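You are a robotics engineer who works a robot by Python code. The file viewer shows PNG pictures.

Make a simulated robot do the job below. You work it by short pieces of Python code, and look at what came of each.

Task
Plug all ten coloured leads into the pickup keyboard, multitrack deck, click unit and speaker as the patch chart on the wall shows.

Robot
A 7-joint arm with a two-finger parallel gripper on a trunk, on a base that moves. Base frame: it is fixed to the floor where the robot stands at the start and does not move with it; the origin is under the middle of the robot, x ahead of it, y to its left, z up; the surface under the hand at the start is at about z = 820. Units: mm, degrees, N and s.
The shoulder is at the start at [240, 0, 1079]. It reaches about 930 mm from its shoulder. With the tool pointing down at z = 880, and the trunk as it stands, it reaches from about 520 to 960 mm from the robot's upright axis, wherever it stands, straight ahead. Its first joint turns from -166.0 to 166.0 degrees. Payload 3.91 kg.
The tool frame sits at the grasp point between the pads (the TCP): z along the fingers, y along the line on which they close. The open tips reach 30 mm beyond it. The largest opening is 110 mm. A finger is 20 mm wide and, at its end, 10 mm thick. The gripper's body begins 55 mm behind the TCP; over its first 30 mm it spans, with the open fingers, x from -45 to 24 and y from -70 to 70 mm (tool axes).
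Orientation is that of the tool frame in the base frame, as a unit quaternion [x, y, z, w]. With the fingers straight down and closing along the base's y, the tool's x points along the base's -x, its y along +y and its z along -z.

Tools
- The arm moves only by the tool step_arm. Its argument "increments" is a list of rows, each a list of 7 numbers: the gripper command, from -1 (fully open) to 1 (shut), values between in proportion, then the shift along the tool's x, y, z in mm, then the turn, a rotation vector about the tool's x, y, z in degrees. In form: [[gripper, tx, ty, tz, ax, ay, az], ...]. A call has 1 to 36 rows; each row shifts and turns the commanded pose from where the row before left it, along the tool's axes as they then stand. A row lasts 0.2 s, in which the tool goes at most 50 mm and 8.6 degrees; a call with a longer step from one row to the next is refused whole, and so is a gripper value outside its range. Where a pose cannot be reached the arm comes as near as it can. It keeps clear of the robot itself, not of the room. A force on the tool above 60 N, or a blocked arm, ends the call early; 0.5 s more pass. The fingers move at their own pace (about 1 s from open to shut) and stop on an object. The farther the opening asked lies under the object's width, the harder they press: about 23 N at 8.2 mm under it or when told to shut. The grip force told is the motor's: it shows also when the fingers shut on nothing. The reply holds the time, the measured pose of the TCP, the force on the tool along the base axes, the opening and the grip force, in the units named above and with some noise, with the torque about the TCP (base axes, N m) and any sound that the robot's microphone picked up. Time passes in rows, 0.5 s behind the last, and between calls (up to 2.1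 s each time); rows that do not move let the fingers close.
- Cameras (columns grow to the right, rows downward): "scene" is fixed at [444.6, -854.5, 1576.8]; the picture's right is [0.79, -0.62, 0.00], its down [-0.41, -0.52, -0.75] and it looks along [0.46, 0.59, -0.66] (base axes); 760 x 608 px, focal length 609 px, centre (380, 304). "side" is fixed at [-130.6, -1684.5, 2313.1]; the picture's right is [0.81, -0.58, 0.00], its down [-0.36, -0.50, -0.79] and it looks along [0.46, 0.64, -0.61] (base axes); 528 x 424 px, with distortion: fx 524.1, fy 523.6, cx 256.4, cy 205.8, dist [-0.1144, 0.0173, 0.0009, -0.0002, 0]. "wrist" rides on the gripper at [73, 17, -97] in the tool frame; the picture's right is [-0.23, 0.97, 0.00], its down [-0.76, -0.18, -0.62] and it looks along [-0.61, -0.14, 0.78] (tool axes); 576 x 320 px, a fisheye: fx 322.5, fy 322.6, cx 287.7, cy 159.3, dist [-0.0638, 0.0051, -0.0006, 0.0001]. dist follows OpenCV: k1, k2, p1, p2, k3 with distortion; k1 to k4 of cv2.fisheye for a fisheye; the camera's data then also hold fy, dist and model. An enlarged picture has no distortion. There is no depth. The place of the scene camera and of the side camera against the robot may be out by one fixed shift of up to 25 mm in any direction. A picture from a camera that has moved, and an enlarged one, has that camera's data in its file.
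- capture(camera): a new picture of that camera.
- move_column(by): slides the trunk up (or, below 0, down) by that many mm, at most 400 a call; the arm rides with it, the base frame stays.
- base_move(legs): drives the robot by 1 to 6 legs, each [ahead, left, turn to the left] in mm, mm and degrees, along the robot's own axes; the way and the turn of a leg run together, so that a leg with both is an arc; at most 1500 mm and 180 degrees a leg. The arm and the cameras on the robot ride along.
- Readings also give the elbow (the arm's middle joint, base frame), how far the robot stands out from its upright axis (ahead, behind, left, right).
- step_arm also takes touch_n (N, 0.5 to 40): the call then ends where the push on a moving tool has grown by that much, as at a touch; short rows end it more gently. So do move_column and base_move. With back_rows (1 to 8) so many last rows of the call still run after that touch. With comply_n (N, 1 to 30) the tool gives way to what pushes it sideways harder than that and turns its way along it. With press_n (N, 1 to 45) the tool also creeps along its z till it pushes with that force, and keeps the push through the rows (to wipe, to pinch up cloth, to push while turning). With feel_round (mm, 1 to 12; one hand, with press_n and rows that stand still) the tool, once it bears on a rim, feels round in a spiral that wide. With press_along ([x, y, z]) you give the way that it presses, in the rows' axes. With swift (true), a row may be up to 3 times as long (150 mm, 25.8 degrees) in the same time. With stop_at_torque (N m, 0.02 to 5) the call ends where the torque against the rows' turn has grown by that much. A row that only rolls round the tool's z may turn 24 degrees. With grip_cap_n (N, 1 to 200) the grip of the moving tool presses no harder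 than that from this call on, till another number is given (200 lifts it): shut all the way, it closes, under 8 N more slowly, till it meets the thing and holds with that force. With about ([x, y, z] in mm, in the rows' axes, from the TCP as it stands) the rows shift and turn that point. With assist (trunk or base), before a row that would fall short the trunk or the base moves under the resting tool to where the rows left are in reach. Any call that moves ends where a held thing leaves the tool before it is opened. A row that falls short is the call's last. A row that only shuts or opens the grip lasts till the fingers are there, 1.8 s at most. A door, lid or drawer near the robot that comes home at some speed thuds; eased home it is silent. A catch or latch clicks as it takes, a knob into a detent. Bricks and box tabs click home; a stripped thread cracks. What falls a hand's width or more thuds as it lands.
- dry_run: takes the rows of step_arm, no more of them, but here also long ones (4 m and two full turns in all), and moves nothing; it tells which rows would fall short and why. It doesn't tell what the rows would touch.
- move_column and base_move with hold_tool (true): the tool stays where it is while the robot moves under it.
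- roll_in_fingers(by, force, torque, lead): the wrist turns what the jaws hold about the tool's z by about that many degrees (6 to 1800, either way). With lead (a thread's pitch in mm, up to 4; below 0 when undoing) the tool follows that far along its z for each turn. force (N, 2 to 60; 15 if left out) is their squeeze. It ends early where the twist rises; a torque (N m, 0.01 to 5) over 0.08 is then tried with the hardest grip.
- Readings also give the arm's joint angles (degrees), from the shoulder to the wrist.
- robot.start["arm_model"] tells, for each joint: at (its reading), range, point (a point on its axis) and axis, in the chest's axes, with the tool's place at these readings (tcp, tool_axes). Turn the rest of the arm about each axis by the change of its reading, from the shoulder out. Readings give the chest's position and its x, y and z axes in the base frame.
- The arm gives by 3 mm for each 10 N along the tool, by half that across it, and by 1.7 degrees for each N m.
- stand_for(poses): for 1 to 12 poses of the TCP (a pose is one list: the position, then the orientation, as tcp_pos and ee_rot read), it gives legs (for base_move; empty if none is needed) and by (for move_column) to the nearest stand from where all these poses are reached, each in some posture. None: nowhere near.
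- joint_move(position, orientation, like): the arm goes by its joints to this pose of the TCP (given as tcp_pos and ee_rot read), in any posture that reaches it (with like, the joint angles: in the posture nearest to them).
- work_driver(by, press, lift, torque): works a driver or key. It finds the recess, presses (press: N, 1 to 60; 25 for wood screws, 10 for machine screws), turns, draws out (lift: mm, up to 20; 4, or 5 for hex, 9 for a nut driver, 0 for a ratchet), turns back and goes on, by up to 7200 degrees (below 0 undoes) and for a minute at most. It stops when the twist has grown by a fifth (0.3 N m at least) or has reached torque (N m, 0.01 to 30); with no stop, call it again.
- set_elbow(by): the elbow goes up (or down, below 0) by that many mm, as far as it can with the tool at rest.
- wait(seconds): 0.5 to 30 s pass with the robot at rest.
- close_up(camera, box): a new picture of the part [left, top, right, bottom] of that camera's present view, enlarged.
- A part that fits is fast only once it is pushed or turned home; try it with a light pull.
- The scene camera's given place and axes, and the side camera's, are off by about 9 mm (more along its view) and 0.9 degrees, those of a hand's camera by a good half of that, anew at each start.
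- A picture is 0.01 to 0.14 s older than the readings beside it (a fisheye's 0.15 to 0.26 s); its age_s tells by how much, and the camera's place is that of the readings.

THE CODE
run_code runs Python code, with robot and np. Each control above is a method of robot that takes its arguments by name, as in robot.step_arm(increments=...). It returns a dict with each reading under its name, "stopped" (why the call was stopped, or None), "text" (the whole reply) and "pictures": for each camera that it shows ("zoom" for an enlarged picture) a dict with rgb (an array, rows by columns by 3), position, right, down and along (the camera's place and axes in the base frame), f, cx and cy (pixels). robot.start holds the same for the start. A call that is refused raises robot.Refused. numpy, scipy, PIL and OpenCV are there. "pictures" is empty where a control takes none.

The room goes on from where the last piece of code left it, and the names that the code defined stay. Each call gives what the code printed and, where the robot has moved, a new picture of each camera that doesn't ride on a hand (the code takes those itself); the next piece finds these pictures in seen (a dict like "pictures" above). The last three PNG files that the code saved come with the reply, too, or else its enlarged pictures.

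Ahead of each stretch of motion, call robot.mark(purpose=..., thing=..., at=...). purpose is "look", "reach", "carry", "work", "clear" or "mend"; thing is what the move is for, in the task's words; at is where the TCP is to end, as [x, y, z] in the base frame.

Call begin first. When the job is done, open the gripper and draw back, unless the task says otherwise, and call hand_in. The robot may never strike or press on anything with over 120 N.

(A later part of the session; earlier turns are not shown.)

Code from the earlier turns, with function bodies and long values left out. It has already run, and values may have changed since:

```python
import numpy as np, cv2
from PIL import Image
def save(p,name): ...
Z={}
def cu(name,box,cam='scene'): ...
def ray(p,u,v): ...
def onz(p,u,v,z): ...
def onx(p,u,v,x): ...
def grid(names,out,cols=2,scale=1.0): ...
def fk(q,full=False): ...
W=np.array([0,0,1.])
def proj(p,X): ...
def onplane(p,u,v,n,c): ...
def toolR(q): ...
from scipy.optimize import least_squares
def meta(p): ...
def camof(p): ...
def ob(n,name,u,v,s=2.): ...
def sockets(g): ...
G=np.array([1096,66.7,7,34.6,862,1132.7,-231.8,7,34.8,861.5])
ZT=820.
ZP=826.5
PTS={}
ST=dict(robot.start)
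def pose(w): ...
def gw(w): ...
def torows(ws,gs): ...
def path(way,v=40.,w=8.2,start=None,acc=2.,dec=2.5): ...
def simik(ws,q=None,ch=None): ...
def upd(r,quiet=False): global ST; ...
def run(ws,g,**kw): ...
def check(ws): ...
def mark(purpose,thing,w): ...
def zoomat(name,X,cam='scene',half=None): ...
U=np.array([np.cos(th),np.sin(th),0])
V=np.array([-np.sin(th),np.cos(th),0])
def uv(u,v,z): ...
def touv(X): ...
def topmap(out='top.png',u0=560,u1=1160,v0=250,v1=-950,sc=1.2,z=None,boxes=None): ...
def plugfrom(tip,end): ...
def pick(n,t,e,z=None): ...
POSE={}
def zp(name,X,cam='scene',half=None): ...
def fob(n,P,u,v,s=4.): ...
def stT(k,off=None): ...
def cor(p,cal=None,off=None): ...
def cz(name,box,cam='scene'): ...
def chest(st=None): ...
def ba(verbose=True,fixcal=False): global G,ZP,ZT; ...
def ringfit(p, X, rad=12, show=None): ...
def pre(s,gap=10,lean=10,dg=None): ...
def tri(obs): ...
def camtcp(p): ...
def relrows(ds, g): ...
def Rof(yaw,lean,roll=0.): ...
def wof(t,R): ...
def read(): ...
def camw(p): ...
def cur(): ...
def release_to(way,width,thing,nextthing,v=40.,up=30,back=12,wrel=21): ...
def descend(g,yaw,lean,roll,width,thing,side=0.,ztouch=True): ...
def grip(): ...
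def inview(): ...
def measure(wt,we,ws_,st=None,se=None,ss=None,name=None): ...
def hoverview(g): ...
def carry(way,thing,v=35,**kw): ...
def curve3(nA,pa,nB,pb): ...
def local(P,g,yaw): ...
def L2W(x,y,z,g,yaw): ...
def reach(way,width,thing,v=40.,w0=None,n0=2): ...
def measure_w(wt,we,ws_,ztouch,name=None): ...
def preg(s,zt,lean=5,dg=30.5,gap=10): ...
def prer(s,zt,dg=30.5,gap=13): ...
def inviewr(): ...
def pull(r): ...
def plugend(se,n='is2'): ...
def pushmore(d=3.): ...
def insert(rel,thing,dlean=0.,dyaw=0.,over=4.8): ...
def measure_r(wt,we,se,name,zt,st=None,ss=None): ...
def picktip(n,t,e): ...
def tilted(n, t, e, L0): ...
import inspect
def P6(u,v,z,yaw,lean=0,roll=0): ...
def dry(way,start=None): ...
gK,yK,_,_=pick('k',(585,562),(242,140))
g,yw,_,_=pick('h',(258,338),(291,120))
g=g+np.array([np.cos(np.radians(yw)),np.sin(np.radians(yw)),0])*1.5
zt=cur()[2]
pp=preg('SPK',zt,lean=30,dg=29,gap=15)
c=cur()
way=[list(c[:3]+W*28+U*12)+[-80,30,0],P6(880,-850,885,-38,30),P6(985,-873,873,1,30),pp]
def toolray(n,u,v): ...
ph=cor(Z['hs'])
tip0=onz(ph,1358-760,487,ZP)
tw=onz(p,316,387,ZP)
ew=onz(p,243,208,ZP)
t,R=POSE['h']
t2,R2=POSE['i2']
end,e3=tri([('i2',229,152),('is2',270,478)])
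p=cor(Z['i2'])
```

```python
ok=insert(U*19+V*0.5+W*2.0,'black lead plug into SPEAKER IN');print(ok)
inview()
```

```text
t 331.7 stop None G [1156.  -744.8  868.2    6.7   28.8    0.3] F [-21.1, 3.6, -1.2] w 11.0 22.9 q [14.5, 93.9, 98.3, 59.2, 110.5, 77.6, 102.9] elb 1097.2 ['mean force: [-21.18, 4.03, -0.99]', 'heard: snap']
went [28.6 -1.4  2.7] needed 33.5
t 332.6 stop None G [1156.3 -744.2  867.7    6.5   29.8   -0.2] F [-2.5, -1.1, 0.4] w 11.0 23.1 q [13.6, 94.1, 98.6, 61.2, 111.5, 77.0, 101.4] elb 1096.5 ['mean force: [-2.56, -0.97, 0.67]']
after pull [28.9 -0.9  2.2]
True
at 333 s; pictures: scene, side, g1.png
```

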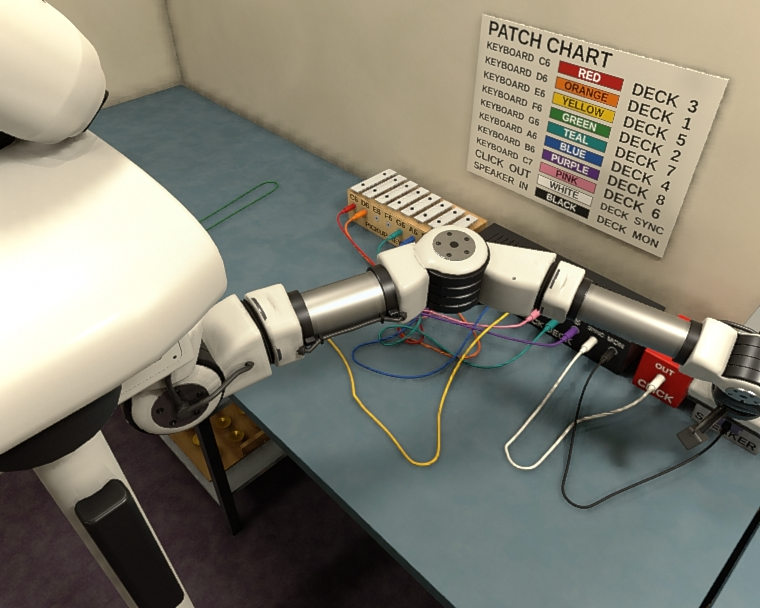

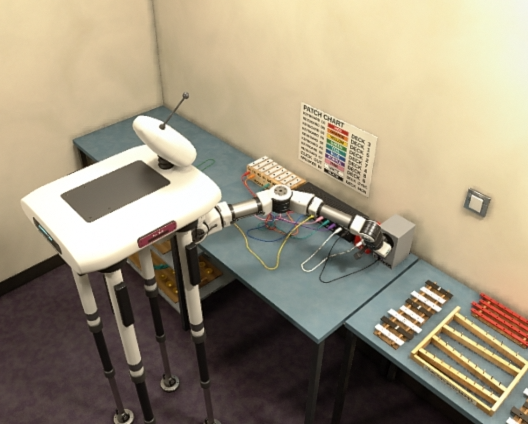

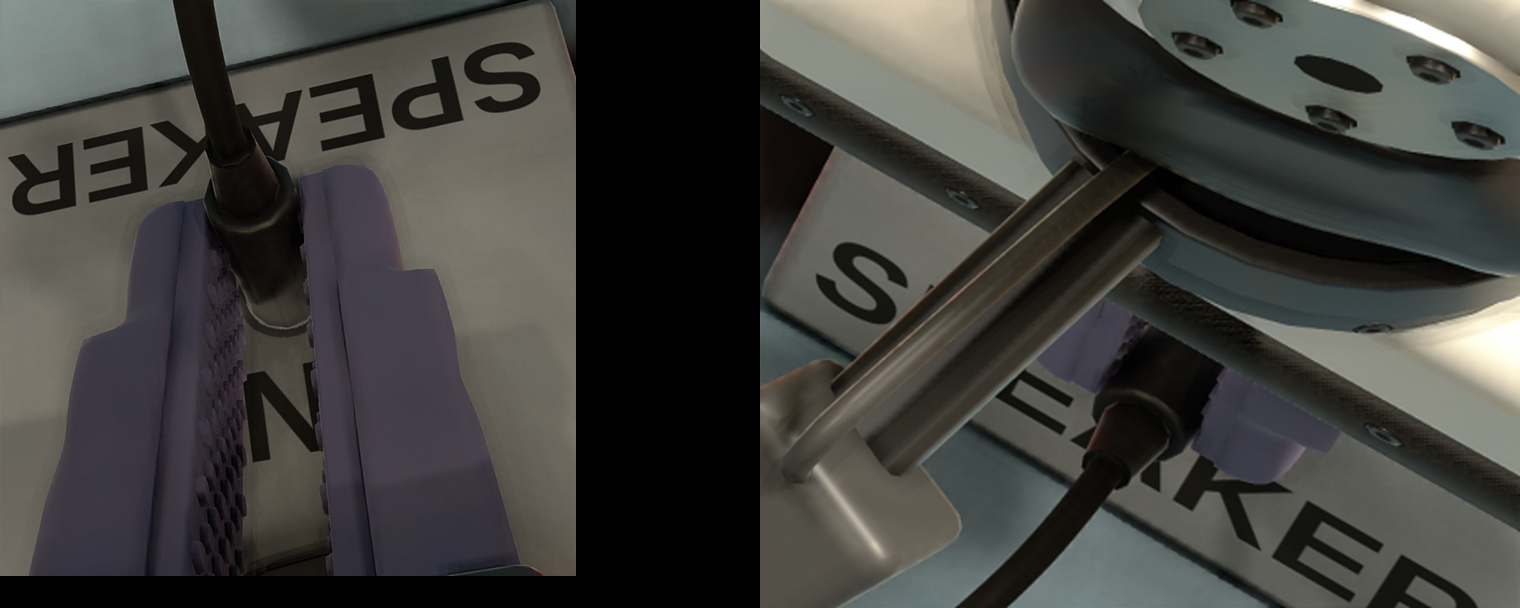

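```python
c0=cur();r=upd(robot.step_arm(increments=relrows([-U*1.2,-U*1.2,U*0,U*0],1)));print(touv(cur()[:3]-c0[:3]))
zp('y',uv(800,-235,825),half=30);grid(['y'],'g2.png',cols=1)
gY,yY,_,_=pick('y',(1032-760,238),(1254-760,419))
if 'pop' not in r['text'] and abs(touv(cur()[:3]-c0[:3])[0])<2.2:
    way=[P6(955,-790,922,18,20),P6(860,-500,920,58,8),list(gY+[0,0,32])+[yY,5,0]]
    r=release_to(way,24,'black lead plug in SPEAKER IN','yellow lead plug for keyboard E6',up=32,back=20)
    hoverview(gY)
    zp('sp',uv(1060,-874,864),half=30);grid(['y','sp'],'g2.png')
```

```text
t 333.5 stop None G [1156.5 -744.6  867.4    6.6   30.2   -0.2] F [2.8, -1.0, 2.2] w 11.0 23.0 q [13.6, 94.1, 98.7, 61.5, 111.9, 77.0, 101.0] elb 1096.5 ['mean force: [2.7, -1.83, 1.69]']
[ 0.2 -0.4 -0.3]
y (array([ 819.8, -147.8,  825.1]), np.float64(94.68836254488016), np.float64(0.0), np.float64(52.08546921188863)) uv [ 797.1 -241.7  825.1]
21 rows; q end [ -91.4   88.2   87.5  131.3   93.6   96.1   52.8 1067.6    0. ] qmin [ -91.4   88.2   80.6   61.5   85.5   77.    48.2 1067.6] qmax [  13.6   99.7   98.7  133.6  111.9   98.7  101.1 1137.4] | every row is in reach
t 339.4 stop None G [ 817.7 -148.9  861.    94.7    5.2    0.3] F [-0.6, 0.6, -0.4] w 24.2 0.0 q [-91.6, 92.2, 88.7, 131.5, 91.4, 92.9, 52.4] elb 1092.5 []
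at 339 s; pictures: scene, side, g1.png, g2.png
```

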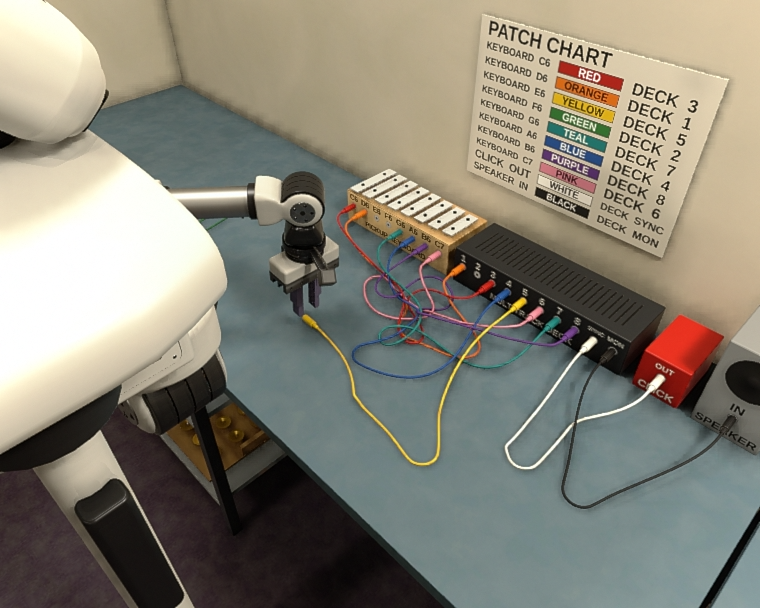

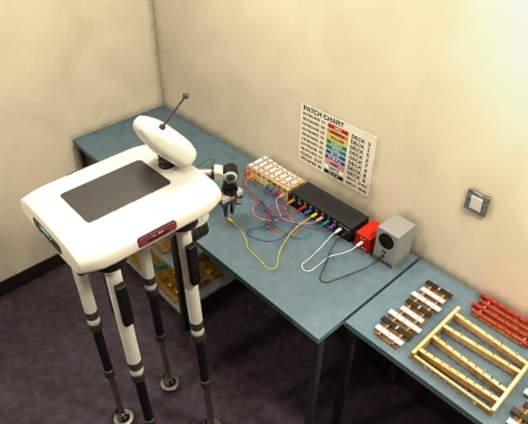

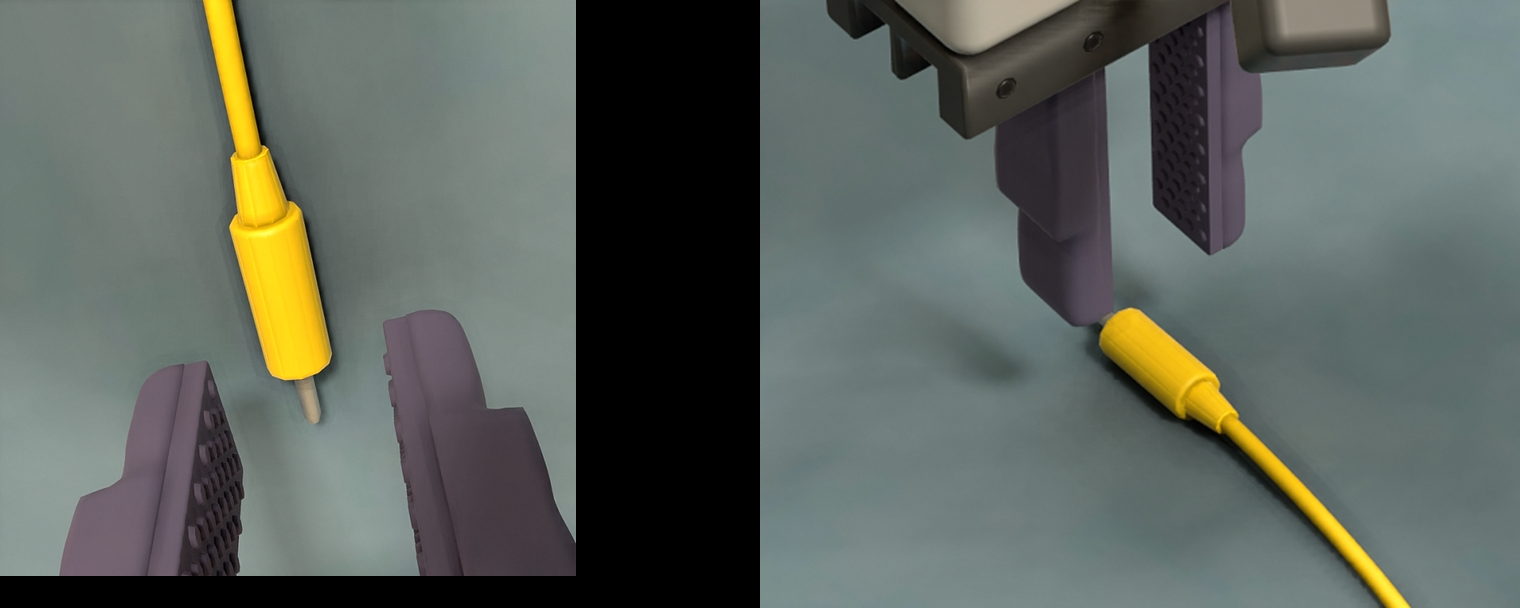

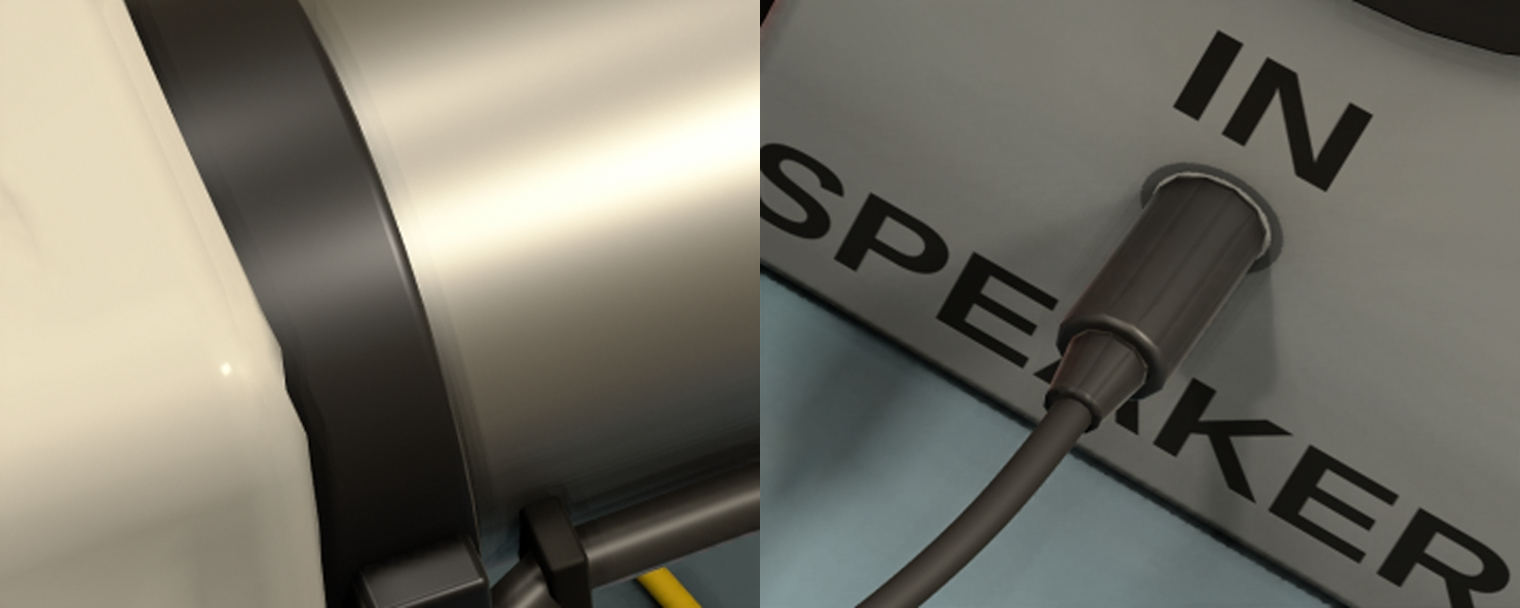

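```python
g,yw,_,_=pick('h',(314,420),(249,154))
pp=preg('E6',825);print(touv(pp[:3]))
dry([list(g)+[yw,5,0],P6(850,-200,895,65,5),P6(980,-140,895,14,5),list(pp),list(pp[:3]+U*28)+[6.65,5,0]])
zp('a',uv(1040,-140,850),half=42);zp('b',uv(1040,-400,850),half=42);grid(['a','b'],'g1.png')
```

```text
h (array([ 821. , -150.4,  825.1]), np.float64(93.425647544566), np.float64(0.0), np.float64(51.21793584531396)) uv [ 798.  -244.4  825.1]
[1038.3 -131.4  863.7]
   [ 795. -243.  861.] [95.  5.  0.] [ -92.   92.   89.  132.   91.   93.   52. 1092.    0.]
   [ 798. -244.  825.] [93.  5.  0.] [ -91.   90.   94.  131.   97.   90.   53. 1074.    0.]
   [ 850. -200.  895.] [65.  5.  0.] [ -89.   94.   85.  120.   89.   92.   91. 1107.    0.]
   [ 980. -140.  895.] [14.  5.  0.] [ -74.   92.   86.   89.   90.   90.  158. 1095.    0.]
   [1038. -131.  864.] [7. 5. 0.] [ -65.   90.   88.   74.   91.   87.  171. 1080.    0.]
   [1066. -131.  864.] [7. 5. 0.] [ -59.   90.   88.   66.   91.   87.  174. 1080.    0.]
would fall short: row 5 (row 5: joint 7 at its end (1 is at the shoulder); short by 14.0 mm and 0.0 degrees; another posture of the arm reaches the last pose; with assist the robot looks for a place from which the rows are in reach)
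at 339 s; pictures: scene, side, g1.png
```

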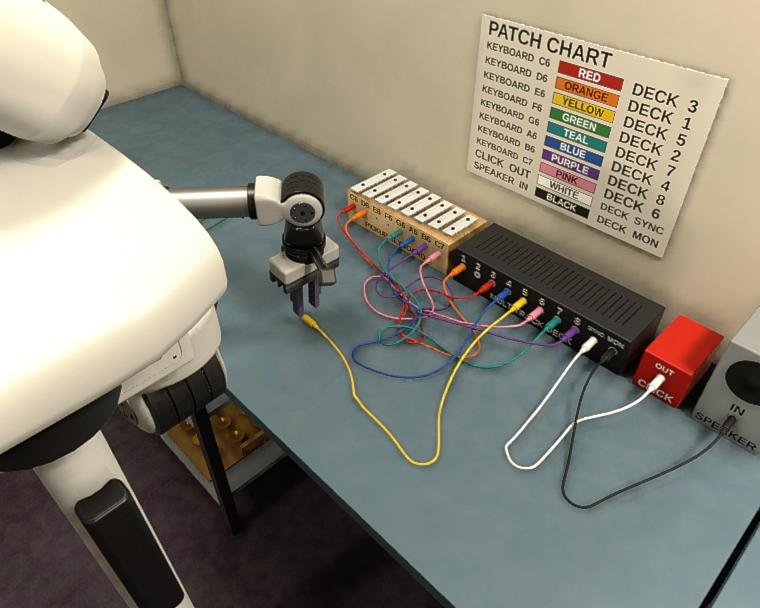

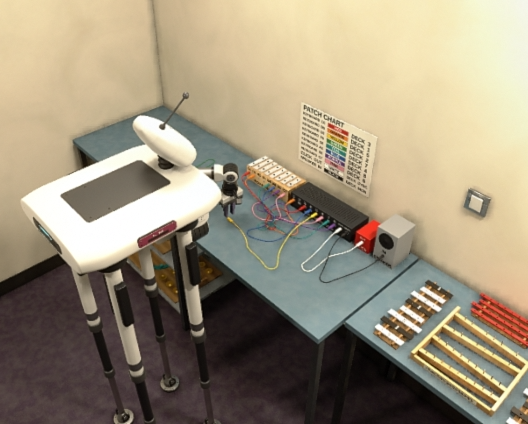

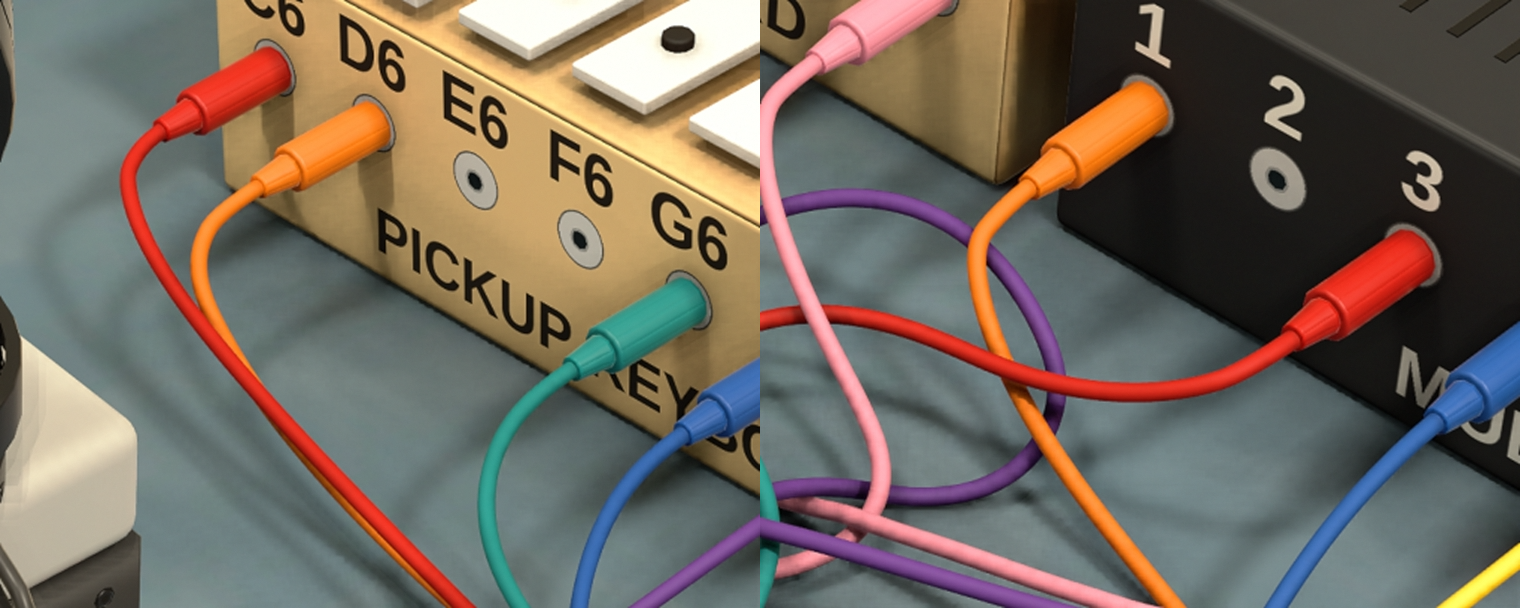

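```python
for ln_,rl in ((15,0),(20,0),(15,6),(15,-6)):
    print(ln_,rl);dry([list(g)+[yw,ln_,0],P6(850,-200,895,65,ln_),P6(980,-140,895,14,ln_,rl),list(pp[:3])+[6.65,ln_,rl],list(pp[:3]+U*32)+[6.65,ln_,rl]])
```

```text
15 0
   [ 795. -243.  861.] [95.  5.  0.] [ -92.   92.   89.  132.   91.   93.   52. 1092.    0.]
   [ 798. -244.  825.] [93. 15.  0.] [ -86.   93.   97.  134.  103.   93.   45. 1094.    0.]
   [ 850. -200.  895.] [65. 15.  0.] [ -90.   98.   87.  126.   97.   89.   85. 1128.    0.]
   [ 980. -140.  895.] [14. 15.  0.] [ -80.   93.   87.   98.   93.   79.  155. 1100.    0.]
   [1038. -131.  864.] [ 7. 15.  0.] [ -71.   90.   89.   84.   93.   76.  168. 1080.    0.]
   [1070. -131.  864.] [ 7. 15.  0.] [ -66.   90.   89.   76.   93.   76.  170. 1079.    0.]
every row is in reach
20 0
   [ 795. -243.  861.] [95.  5.  0.] [ -92.   92.   89.  132.   91.   93.   52. 1092.    0.]
   [ 798. -244.  825.] [93. 20.  0.] [ -84.   95.   99.  136.  106.   96.   41. 1103.    0.]
   [ 850. -200.  895.] [65. 20.  0.] [ -90.  100.   89.  129.  101.   88.   81. 1140.    0.]
   [ 980. -140.  895.] [14. 20.  0.] [ -83.   94.   88.  102.   95.   73.  153. 1105.    0.]
   [1038. -131.  864.] [ 7. 20.  0.] [ -74.   91.   90.   88.   94.   70.  166. 1082.    0.]
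   [1070. -131.  864.] [ 7. 20.  0.] [ -69.   91.   90.   81.   93.   70.  168. 1081.    0.]
every row is in reach
15 6
   [ 795. -243.  861.] [95.  5.  0.] [ -92.   92.   89.  132.   91.   93.   52. 1092.    0.]
   [ 798. -244.  825.] [93. 15.  0.] [ -86.   93.   97.  134.  103.   93.   45. 1094.    0.]
   [ 850. -200.  895.] [65. 15.  0.] [ -90.   98.   87.  126.   97.   89.   85. 1128.    0.]
   [ 980. -140.  895.] [14. 15.  6.] [ -79.   96.   89.  100.   97.   79.  152. 1114.    0.]
   [1038. -131.  864.] [ 7. 15.  6.] [ -71.   92.   91.   87.   97.   76.  164. 1092.    0.]
   [1070. -131.  864.] [ 7. 15.  6.] [ -65.   92.   91.   79.   97.   76.  166. 1090.    0.]
every row is in reach
15 -6
   [ 795. -243.  861.] [95.  5.  0.] [ -92.   92.   89.  132.   91.   93.   52. 1092.    0.]
   [ 798. -244.  825.] [93. 15.  0.] [ -86.   93.   97.  134.  103.   93.   45. 1094.    0.]
   [ 850. -200.  895.] [65. 15.  0.] [ -90.   98.   87.  126.   97.   89.   85. 1128.    0.]
   [ 980. -140.  895.] [14. 15. -6.] [ -81.   91.   85.   95.   89.   79.  158. 1085.    0.]
   [1038. -131.  864.] [ 7. 15. -6.] [ -72.   88.   87.   80.   89.   77.  171. 1068.    0.]
   [1070. -131.  864.] [ 7. 15. -6.] [ -66.   88.   86.   72.   88.   77.  174. 1069.    0.]
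would fall short: row 5 (row 5: joint 7 at its end (1 is at the shoulder); short by 15.0 mm and 0.0 degrees; another posture of the arm reaches the last pose; with assist the robot looks for a place from which the rows are in reach)
at 339 s; pictures: scene, side
```

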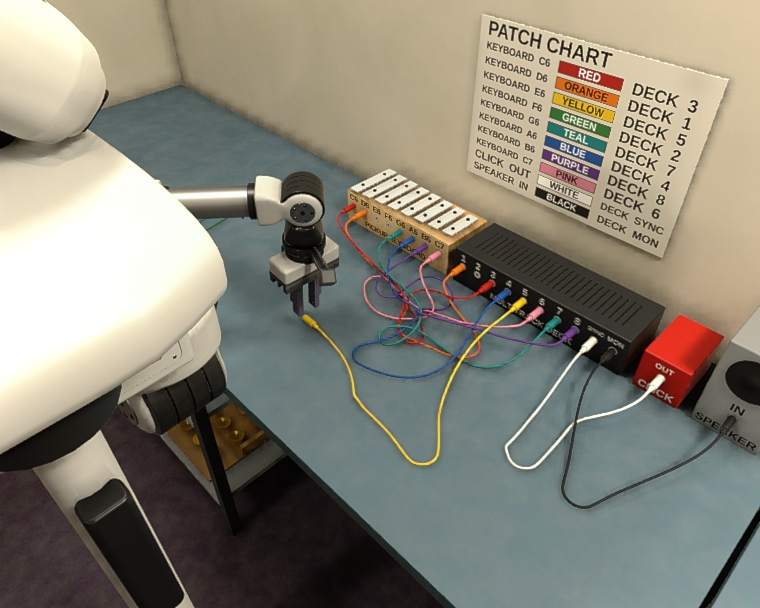

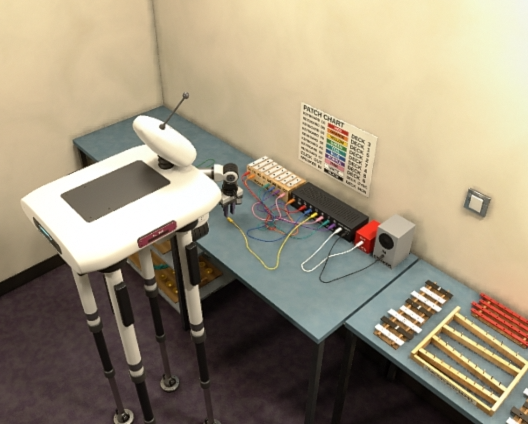

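```python
g[2]=826.
r=descend(g,yw,15,0,24,'yellow lead plug for keyboard E6');zt=cur()[2]
if grip():
    zp('h',g,'wrist',half=85)
    pp=preg('E6',zt,lean=15,gap=11);pp[5]=5
    c=cur()
    way=[list(c[:3]+W*30+U*10)+[88,15,0],P6(880,-190,895,52,15,2),P6(985,-138,898,13,15,5),P6(1028,-132,882,7,15,5),pp]
    r=carry(way,'yellow lead plug to keyboard E6')
    inview();grid(['h'],'g2.png',cols=1)
```

```text
t 341.8 stop stopped in row 10: the force on the tool changed by as much as was asked; the commanded pose now lies on the row's line, as far along as the tool got G [ 821.3 -151.4  826.3   93.4   14.9   -0.2] F [0.9, 0.1, 0.8] w 23.9 0.0 q [-86.4, 93.3, 96.4, 134.5, 102.8, 93.5, 45.2] elb 1094.4 []
t 342.6 stop None G [ 821.  -149.8  826.2   93.4   14.9   -0.2] F [0.3, -0.8, 0.2] w 10.3 23.0 q [-86.6, 93.3, 96.4, 134.4, 102.8, 93.4, 45.5] elb 1095.2 ['mean force: [-0.05, 0.0, -0.12]']
15 rows; q end [ -71.1   91.8   90.5   86.4   96.9   76.5  164.6 1088.3    0. ] qmin [ -87.2   91.8   87.6   86.4   95.6   76.5   45.5 1088.3] qmax [ -71.1   97.4   96.4  134.4  102.9   94.1  164.6 1124.7] | every row is in reach
t 345.9 stop None G [1043.6  -11.8  863.9    6.8   14.8    5.1] F [0.2, -0.3, 0.4] w 10.3 22.4 q [-71.2, 92.6, 91.0, 86.9, 96.3, 76.3, 164.0] elb 1092.0 []
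at 346 s; pictures: scene, side, g1.png, g2.png
```

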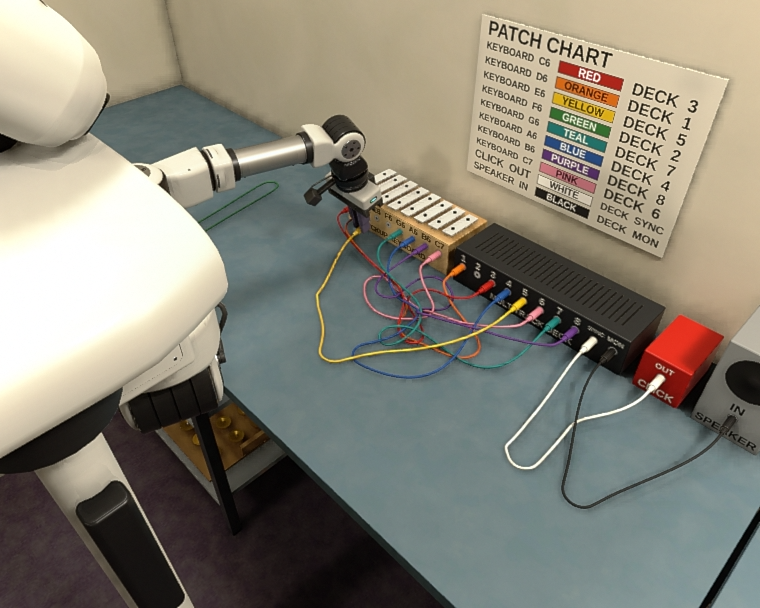

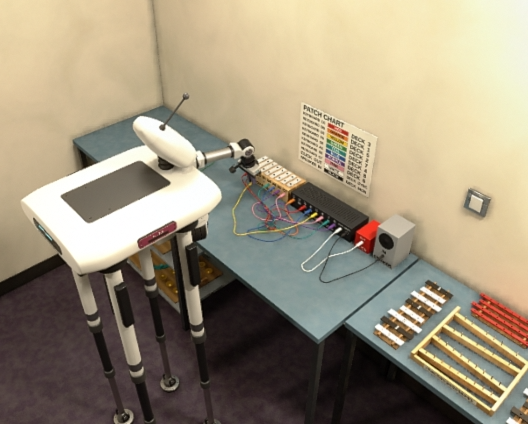

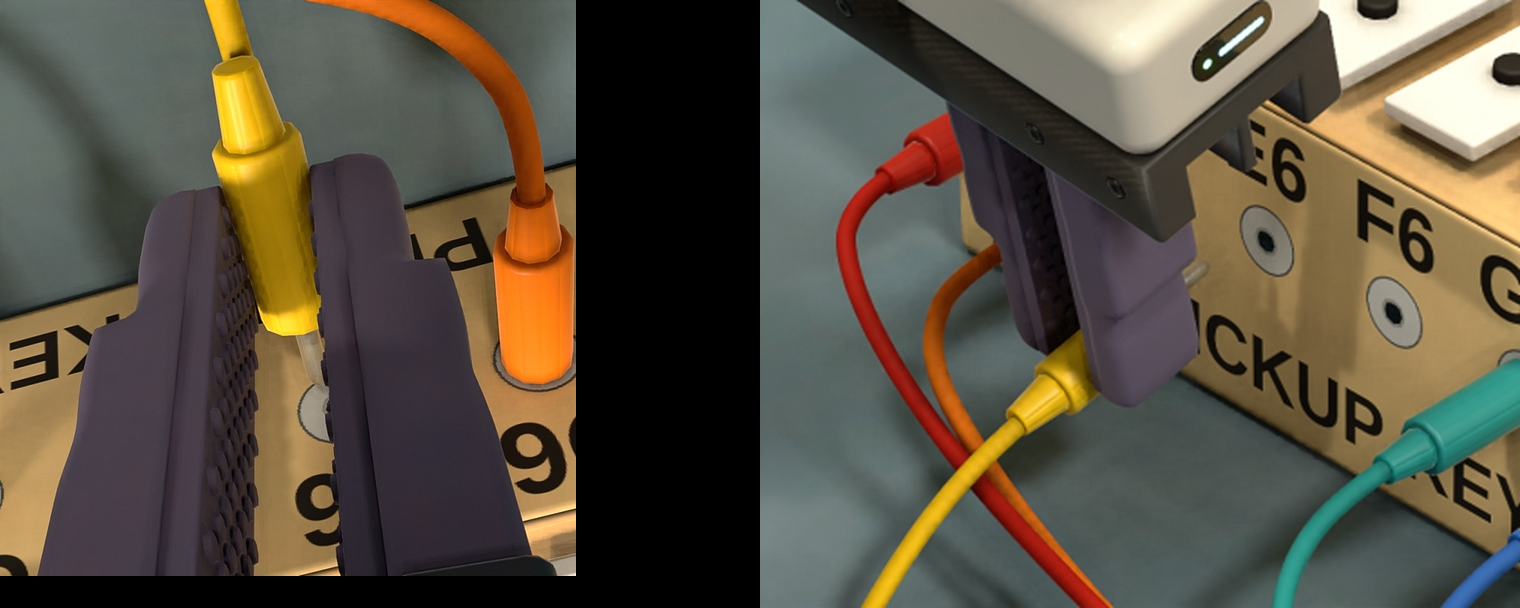

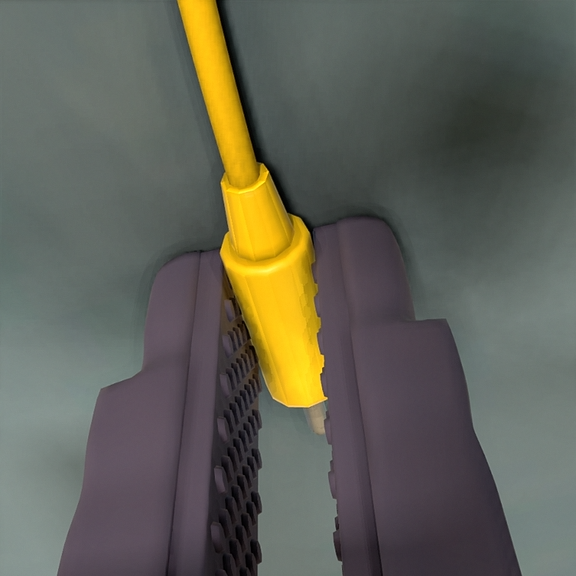

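```python
rel=measure((321,383),(236,62),(333,410),(1205-760,267),(1018-760,419),(1267-760,240),'E6')
print(touv(cur()[:3]),touv(camw(Z['i2'])[:3]))
zp('is3',cur()[:3]+U*10,half=22);zp('sd',cur()[:3]+U*10,'side',half=16);grid(['is3','sd'],'g1.png')
```

```text
tip [1062.5 -131.1  864.6] [0.1, 0.2] end [1011.9 -130.5  852.4] [0.5, 1.6] sock [1078.5 -130.6  859.7] [1.0, 3.1] yaw,pitch,len [ 5.9 13.5 52. ] rel [16.   0.5 -4.9] tip-G [27.3  1.4  0.6]
model [1078.8 -131.4  863.4]
[1035.2 -132.5  863.9] [1034.7 -131.3  863.2]
at 346 s; pictures: g1.png
```

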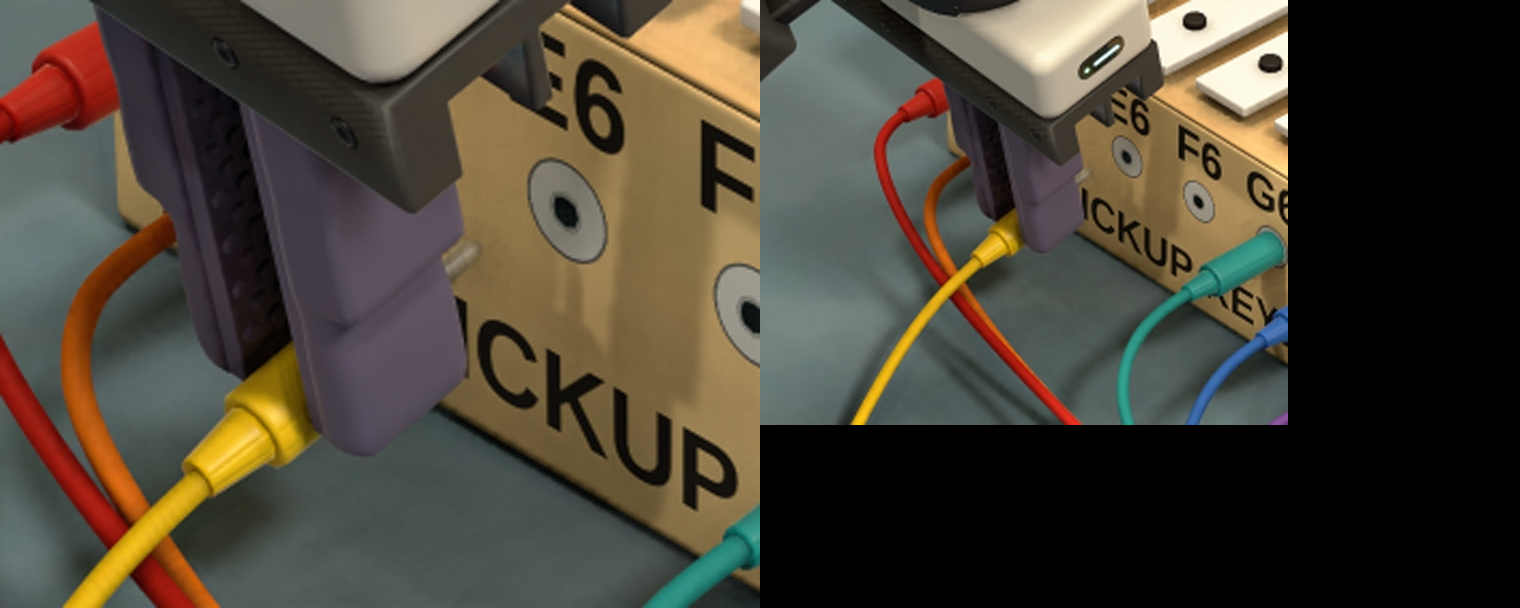

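```python
zp('i3',cur()[:3]+U*18,'wrist',half=50)
t,R=POSE['is3'];ps=cor(Z['is3']);pw=cor(Z['i3'])
so=sockets(G)['SE6']
im1=np.asarray(Z['is3']['rgb']).astype(np.uint8).copy();im2=np.asarray(Z['i3']['rgb']).astype(np.uint8).copy()
hw=ST['width']/2
pts=[t+R@np.array([x,y,30.]) for x in(-10,10) for y in(-hw,hw,-hw-10,hw+10)]
for im,p in((im1,ps),(im2,pw)):
    for X_ in pts: cv2.circle(im,tuple(int(round(z)) for z in np.ravel(proj(p,X_[None]))),3,(0,255,255),-1)
    cv2.circle(im,tuple(int(round(z)) for z in np.ravel(proj(p,so[None]))),3,(255,0,0),-1)
out=np.zeros((608,1336,3),np.uint8);out[:,:760]=im1;out[:576,760:]=im2;Image.fromarray(out).save('g1.png')
ny=R[:,1]
for lab,px_ in(('tip',(476,247)),('end',(199,476))):
    X_=onplane(ps,*px_,ny,t@ny);print(lab,touv(X_),'tool',np.round(R.T@(X_-t),1))
print(touv(onplane(ps,566,210,U,so@U)),touv(so))
```

```text
tip [1059.8 -134.1  867.8] tool [-23.7   0.   28.1]
end [1011.  -133.1  855.1] tool [26.7 -0.  27.9]
[1078.8 -131.4  863.4] [1078.8 -131.4  863.4]
at 346 s; pictures: g1.png
```

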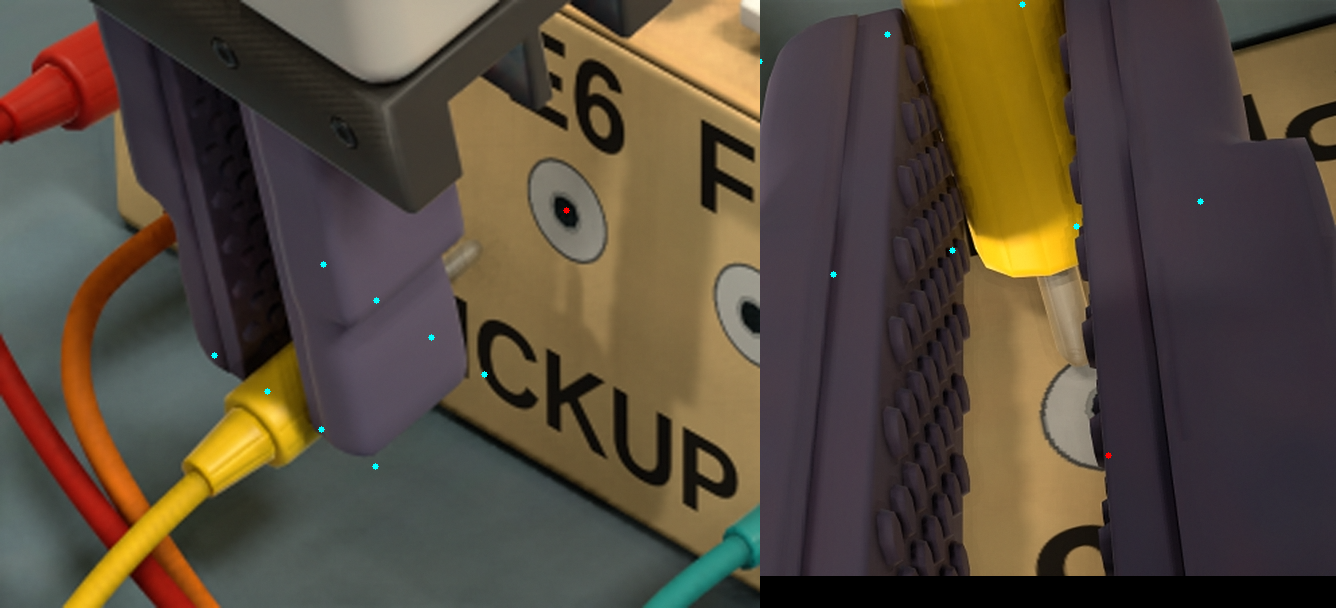

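```python
ps=cor(Z['is3']);pw=cor(Z['i3']);so=sockets(G)['SE6']
ring=np.array([touv(onplane(ps,*q,U,so@U)) for q in [(528,192),(551,158),(607,228),(585,263)]]);print('R scene',np.linalg.norm(ring[:,1:]-touv(so)[1:],axis=1))
im=np.asarray(Z['i3']['rgb']).astype(float)
# outline: darkest pixel along rays to the left of a rough centre
P_=[]
for a_ in np.radians(np.arange(105,256,10)):
    rr=np.arange(42,78,.5);xs=345+rr*np.cos(a_);ys=412+rr*np.sin(a_)
    vals=cv2.remap(im.sum(2).astype(np.float32),xs.astype(np.float32)[None],ys.astype(np.float32)[None],cv2.INTER_LINEAR)[0];k=vals.argmin();P_.append((xs[k],ys[k]))
Q=np.array([touv(onplane(pw,*q,U,so@U))[1:] for q in P_]);print(np.round(P_).T)
f_=least_squares(lambda x:np.linalg.norm(Q-x[:2],axis=1)-x[2],[Q[:,0].mean()+4,Q[:,1].mean(),7.3],loss='soft_l1',f_scale=.2);print(f_.x,np.round(f_.fun,2))
sw=uv(so@U,*f_.x[:2]);spx=np.ravel(proj(pw,sw[None]));print('socket px',spx)
S_,e2=tri([('i3',*spx),('is3',566,210)]);T_,e1=tri([('i3',315,360),('is3',475,248)]);E_,e3=tri([('i2',236,62),('is3',199,476)])
print(touv(S_),e2,touv(T_),e1,touv(E_),e3,'rel',touv(S_-T_),plugfrom(T_,E_)[1:])
cw=camw(Z['i3']);print('tip in hand',Rof(*cw[3:]).T@(T_-cw[:3]),'end',Rof(*cw[3:]).T@(E_-cw[:3]),cw)
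c=cur()
for rl in (5,8,10): dry([list(c[:3]+U*8)+[6.65,3,rl],list(c[:3]+U*36)+[6.65,3,rl]])
```

```text
R scene [7.2 7.4 7.8 7.5]
[[330. 321. 311. 302. 295. 289. 284. 282. 283. 286. 290. 296. 303. 309. 324. 330.]
 [467. 464. 460. 455. 447. 438. 428. 418. 407. 396. 386. 378. 370. 361. 367. 357.]]
[-130.   858.1    6.8] [ 0.1  0.  -0.   0.  -0.1 -0.1 -0.1  0.  -0.  -0.1  0.   0.1  0.2  0.6 -0.9 -0.2]
socket px [351.4 407.5]
[1079.  -129.8  859.1] [1.0, 3.0] [1061.7 -131.6  864.9] [0.2, 0.6] [1012.  -130.4  852.2] [0.4, 1.3] rel [17.4  1.8 -5.8] (np.float64(5.288617836207909), np.float64(14.35873209989461), np.float64(51.30616321443139))
tip in hand [-26.6  -0.3   5.2] end [24.7 -0.   4.9] [1042.9  -10.6  863.2    6.8   14.7    5.1]
   [1035. -133.  864.] [ 7. 15.  5.] [ -71.   93.   91.   87.   96.   76.  164. 1091.    0.]
   [1043. -133.  864.] [7. 3. 5.] [ -62.   94.   93.   73.   91.   87.  169. 1100.    0.]
   [1071. -133.  864.] [7. 3. 5.] [ -57.   94.   93.   65.   91.   87.  172. 1097.    0.]
every row is in reach
   [1035. -133.  864.] [ 7. 15.  5.] [ -71.   93.   91.   87.   96.   76.  164. 1091.    0.]
   [1043. -133.  864.] [7. 3. 8.] [ -62.   95.   94.   74.   93.   86.  168. 1104.    0.]
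   [1071. -133.  864.] [7. 3. 8.] [ -56.   94.   94.   66.   93.   86.  171. 1101.    0.]
every row is in reach
   [1035. -133.  864.] [ 7. 15.  5.] [ -71.   93.   91.   87.   96.   76.  164. 1091.    0.]
   [1043. -133.  864.] [ 7.  3. 10.] [ -61.   95.   95.   75.   94.   86.  166. 1107.    0.]
   [1071. -133.  864.] [ 7.  3. 10.] [ -56.   95.   95.   67.   94.   86.  169. 1103.    0.]
every row is in reach
at 346 s; pictures: scene, side
```

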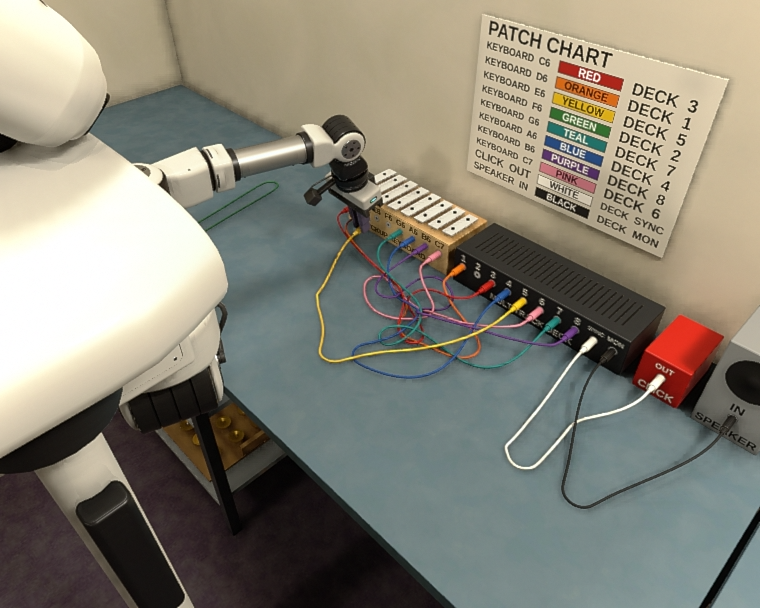

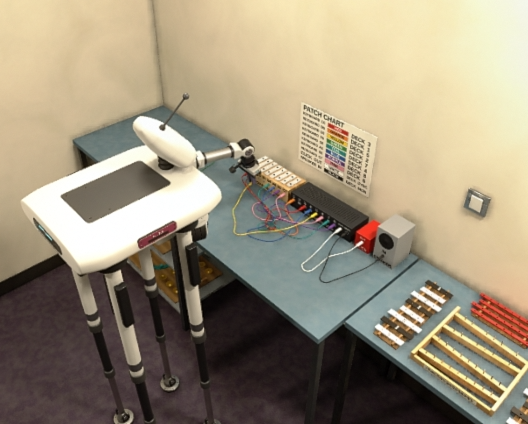

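```python
p2=cor(Z['i2'])
print('foot on table',[touv(onz(p2,*q,ZT)) for q in [(2,318),(135,283),(412,205),(574,163)]])
zp('a',uv(1060,-140,850),half=42);pa=cor(Z['a'])
print('scene foot',[touv(onz(cor(Z['is3']),*q,ZT)) for q in [(440,410),(700,562)]])
sD=sockets(G)['SD6'];oe=sD-U*38
print('orange end wrist',touv(onz(p2,531,199,863.4)),'model',touv(oe))
def res(x):
    dl_=uv(*x);q2=dict(p2);q2['position']=p2['position']+dl_;q3=dict(pw);q3['position']=pw['position']+dl_
    r_=[touv(onz(q2,*q,ZT))[0]-1079.3 for q in [(2,318),(135,283),(412,205),(574,163)]]
    r_=[.5*z for z in r_]
    r_+=list((np.array([touv(onplane(q3,*q,U,so@U))[1:] for q in P_[:13]])-touv(so)[1:]).__pow__(2).sum(1)**.5-7.2)
    r_+=list(.7*(touv(onz(q2,531,199,863.2))-touv(oe))[:2])
    return np.array(r_)
f2=least_squares(res,[0,0,0]);print(f2.x,np.round(f2.fun,1))
dl_=uv(*f2.x)
def tri2(a_,b_):
    o1,d1=ray(cor(Z[a_[0]]),*a_[1:]);o1=o1+dl_;o2,d2=ray(cor(Z[b_[0]]),*b_[1:])
    s_=np.linalg.lstsq(np.stack([d1,-d2],1),o2-o1,rcond=None)[0];return o1+d1*s_[0],o2+d2*s_[1]
Ta,Tb=tri2(('i3',315,360),('is3',475,248));Ea,Eb=tri2(('i2',236,62),('is3',199,476))
print('tip',touv(Ta),touv(Tb),'end',touv(Ea),touv(Eb),'rel',touv(so-Ta),touv(so-Tb),plugfrom(Ta,Ea)[1:],plugfrom(Tb,Eb)[1:])
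print('tip in hand',Rof(*cw[3:]).T@(Ta-dl_-cw[:3]),'end',Rof(*cw[3:]).T@(Ea-dl_-cw[:3]))
```

```text
foot on table [array([1074.8, -190. ,  819.3]), array([1075.1, -162.5,  819.3]), array([1074.4, -106.9,  819.3]), array([1075. ,  -75.8,  819.3])]
scene foot [array([1079. , -106.1,  819.3]), array([1078.9, -156.4,  819.3])]
orange end wrist [1036.6  -97.4  863.4] model [1040.8  -96.4  863.4]
[-3.3 -1.6  7.8] [-0.2 -0.  -0.3 -0.1 -0.   0.  -0.   0.1 -0.  -0.  -0.   0.  -0.  -0.1 -0.   0.   0.   0.4 -0.1]
tip [1061.8 -133.4  869.8] [1059.9 -133.8  867.4] end [1012.  -132.1  854.3] [1011.8 -132.1  854.2] rel [17.   2.  -6.4] [18.9  2.4 -4.1] (np.float64(5.212608427529003), np.float64(17.270028943106926), np.float64(52.18167940088531)) (np.float64(4.635822784218286), np.float64(15.346050571342566), np.float64(49.89354469228376))
tip in hand [-29.1  -0.7   8.8] end [23.  -0.7 11.2]
at 346 s; pictures: 1169_zoom.png
```

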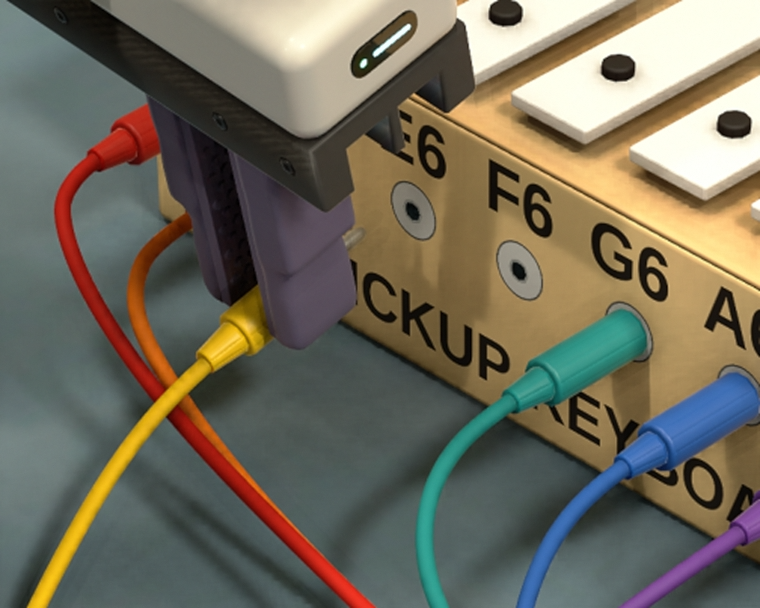

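```python
c=cur();th_=np.array([-27.,-.3,5.]);tip_now=c[:3]+Rof(*c[3:])@th_
tip_new=tip_now+uv(17.5-6.5,1.9,-5.0)
o_=[7.,1.0,10.5];pn=np.array(list(tip_new-Rof(*o_)@th_)+o_);print(touv(pn[:3]))
ws=path([pn],v=6,w=4)
if check(np.vstack([ws,[list(pn[:3]+U*26)+o_]])):
    mark('carry','yellow lead plug to keyboard E6',pn);r=run(ws,1)
zp('i3',cur()[:3]+U*12,'wrist',half=70);zp('is3',cur()[:3]+U*10,half=22);grid(['i3','is3'],'g1.png')
```

```text
[1046.5 -131.7  865.5]
7 rows; q end [ -54.4   95.2   95.5   64.4   93.4   88.2  170.  1104.9    0. ] qmin [ -71.2   92.5   91.1   64.4   93.4   76.2  164.2 1090.5] qmax [ -54.4   95.8   95.5   86.7   96.3   88.2  170.  1108.4] | every row is in reach
t 347.5 stop None G [1056.    -8.4  866.8    6.8    1.1   10.4] F [-0.3, 0.1, -0.1] w 10.3 23.3 q [-59.2, 95.9, 95.2, 72.1, 93.1, 88.0, 167.4] elb 1111.1 []
at 348 s; pictures: scene, side, g1.png
```

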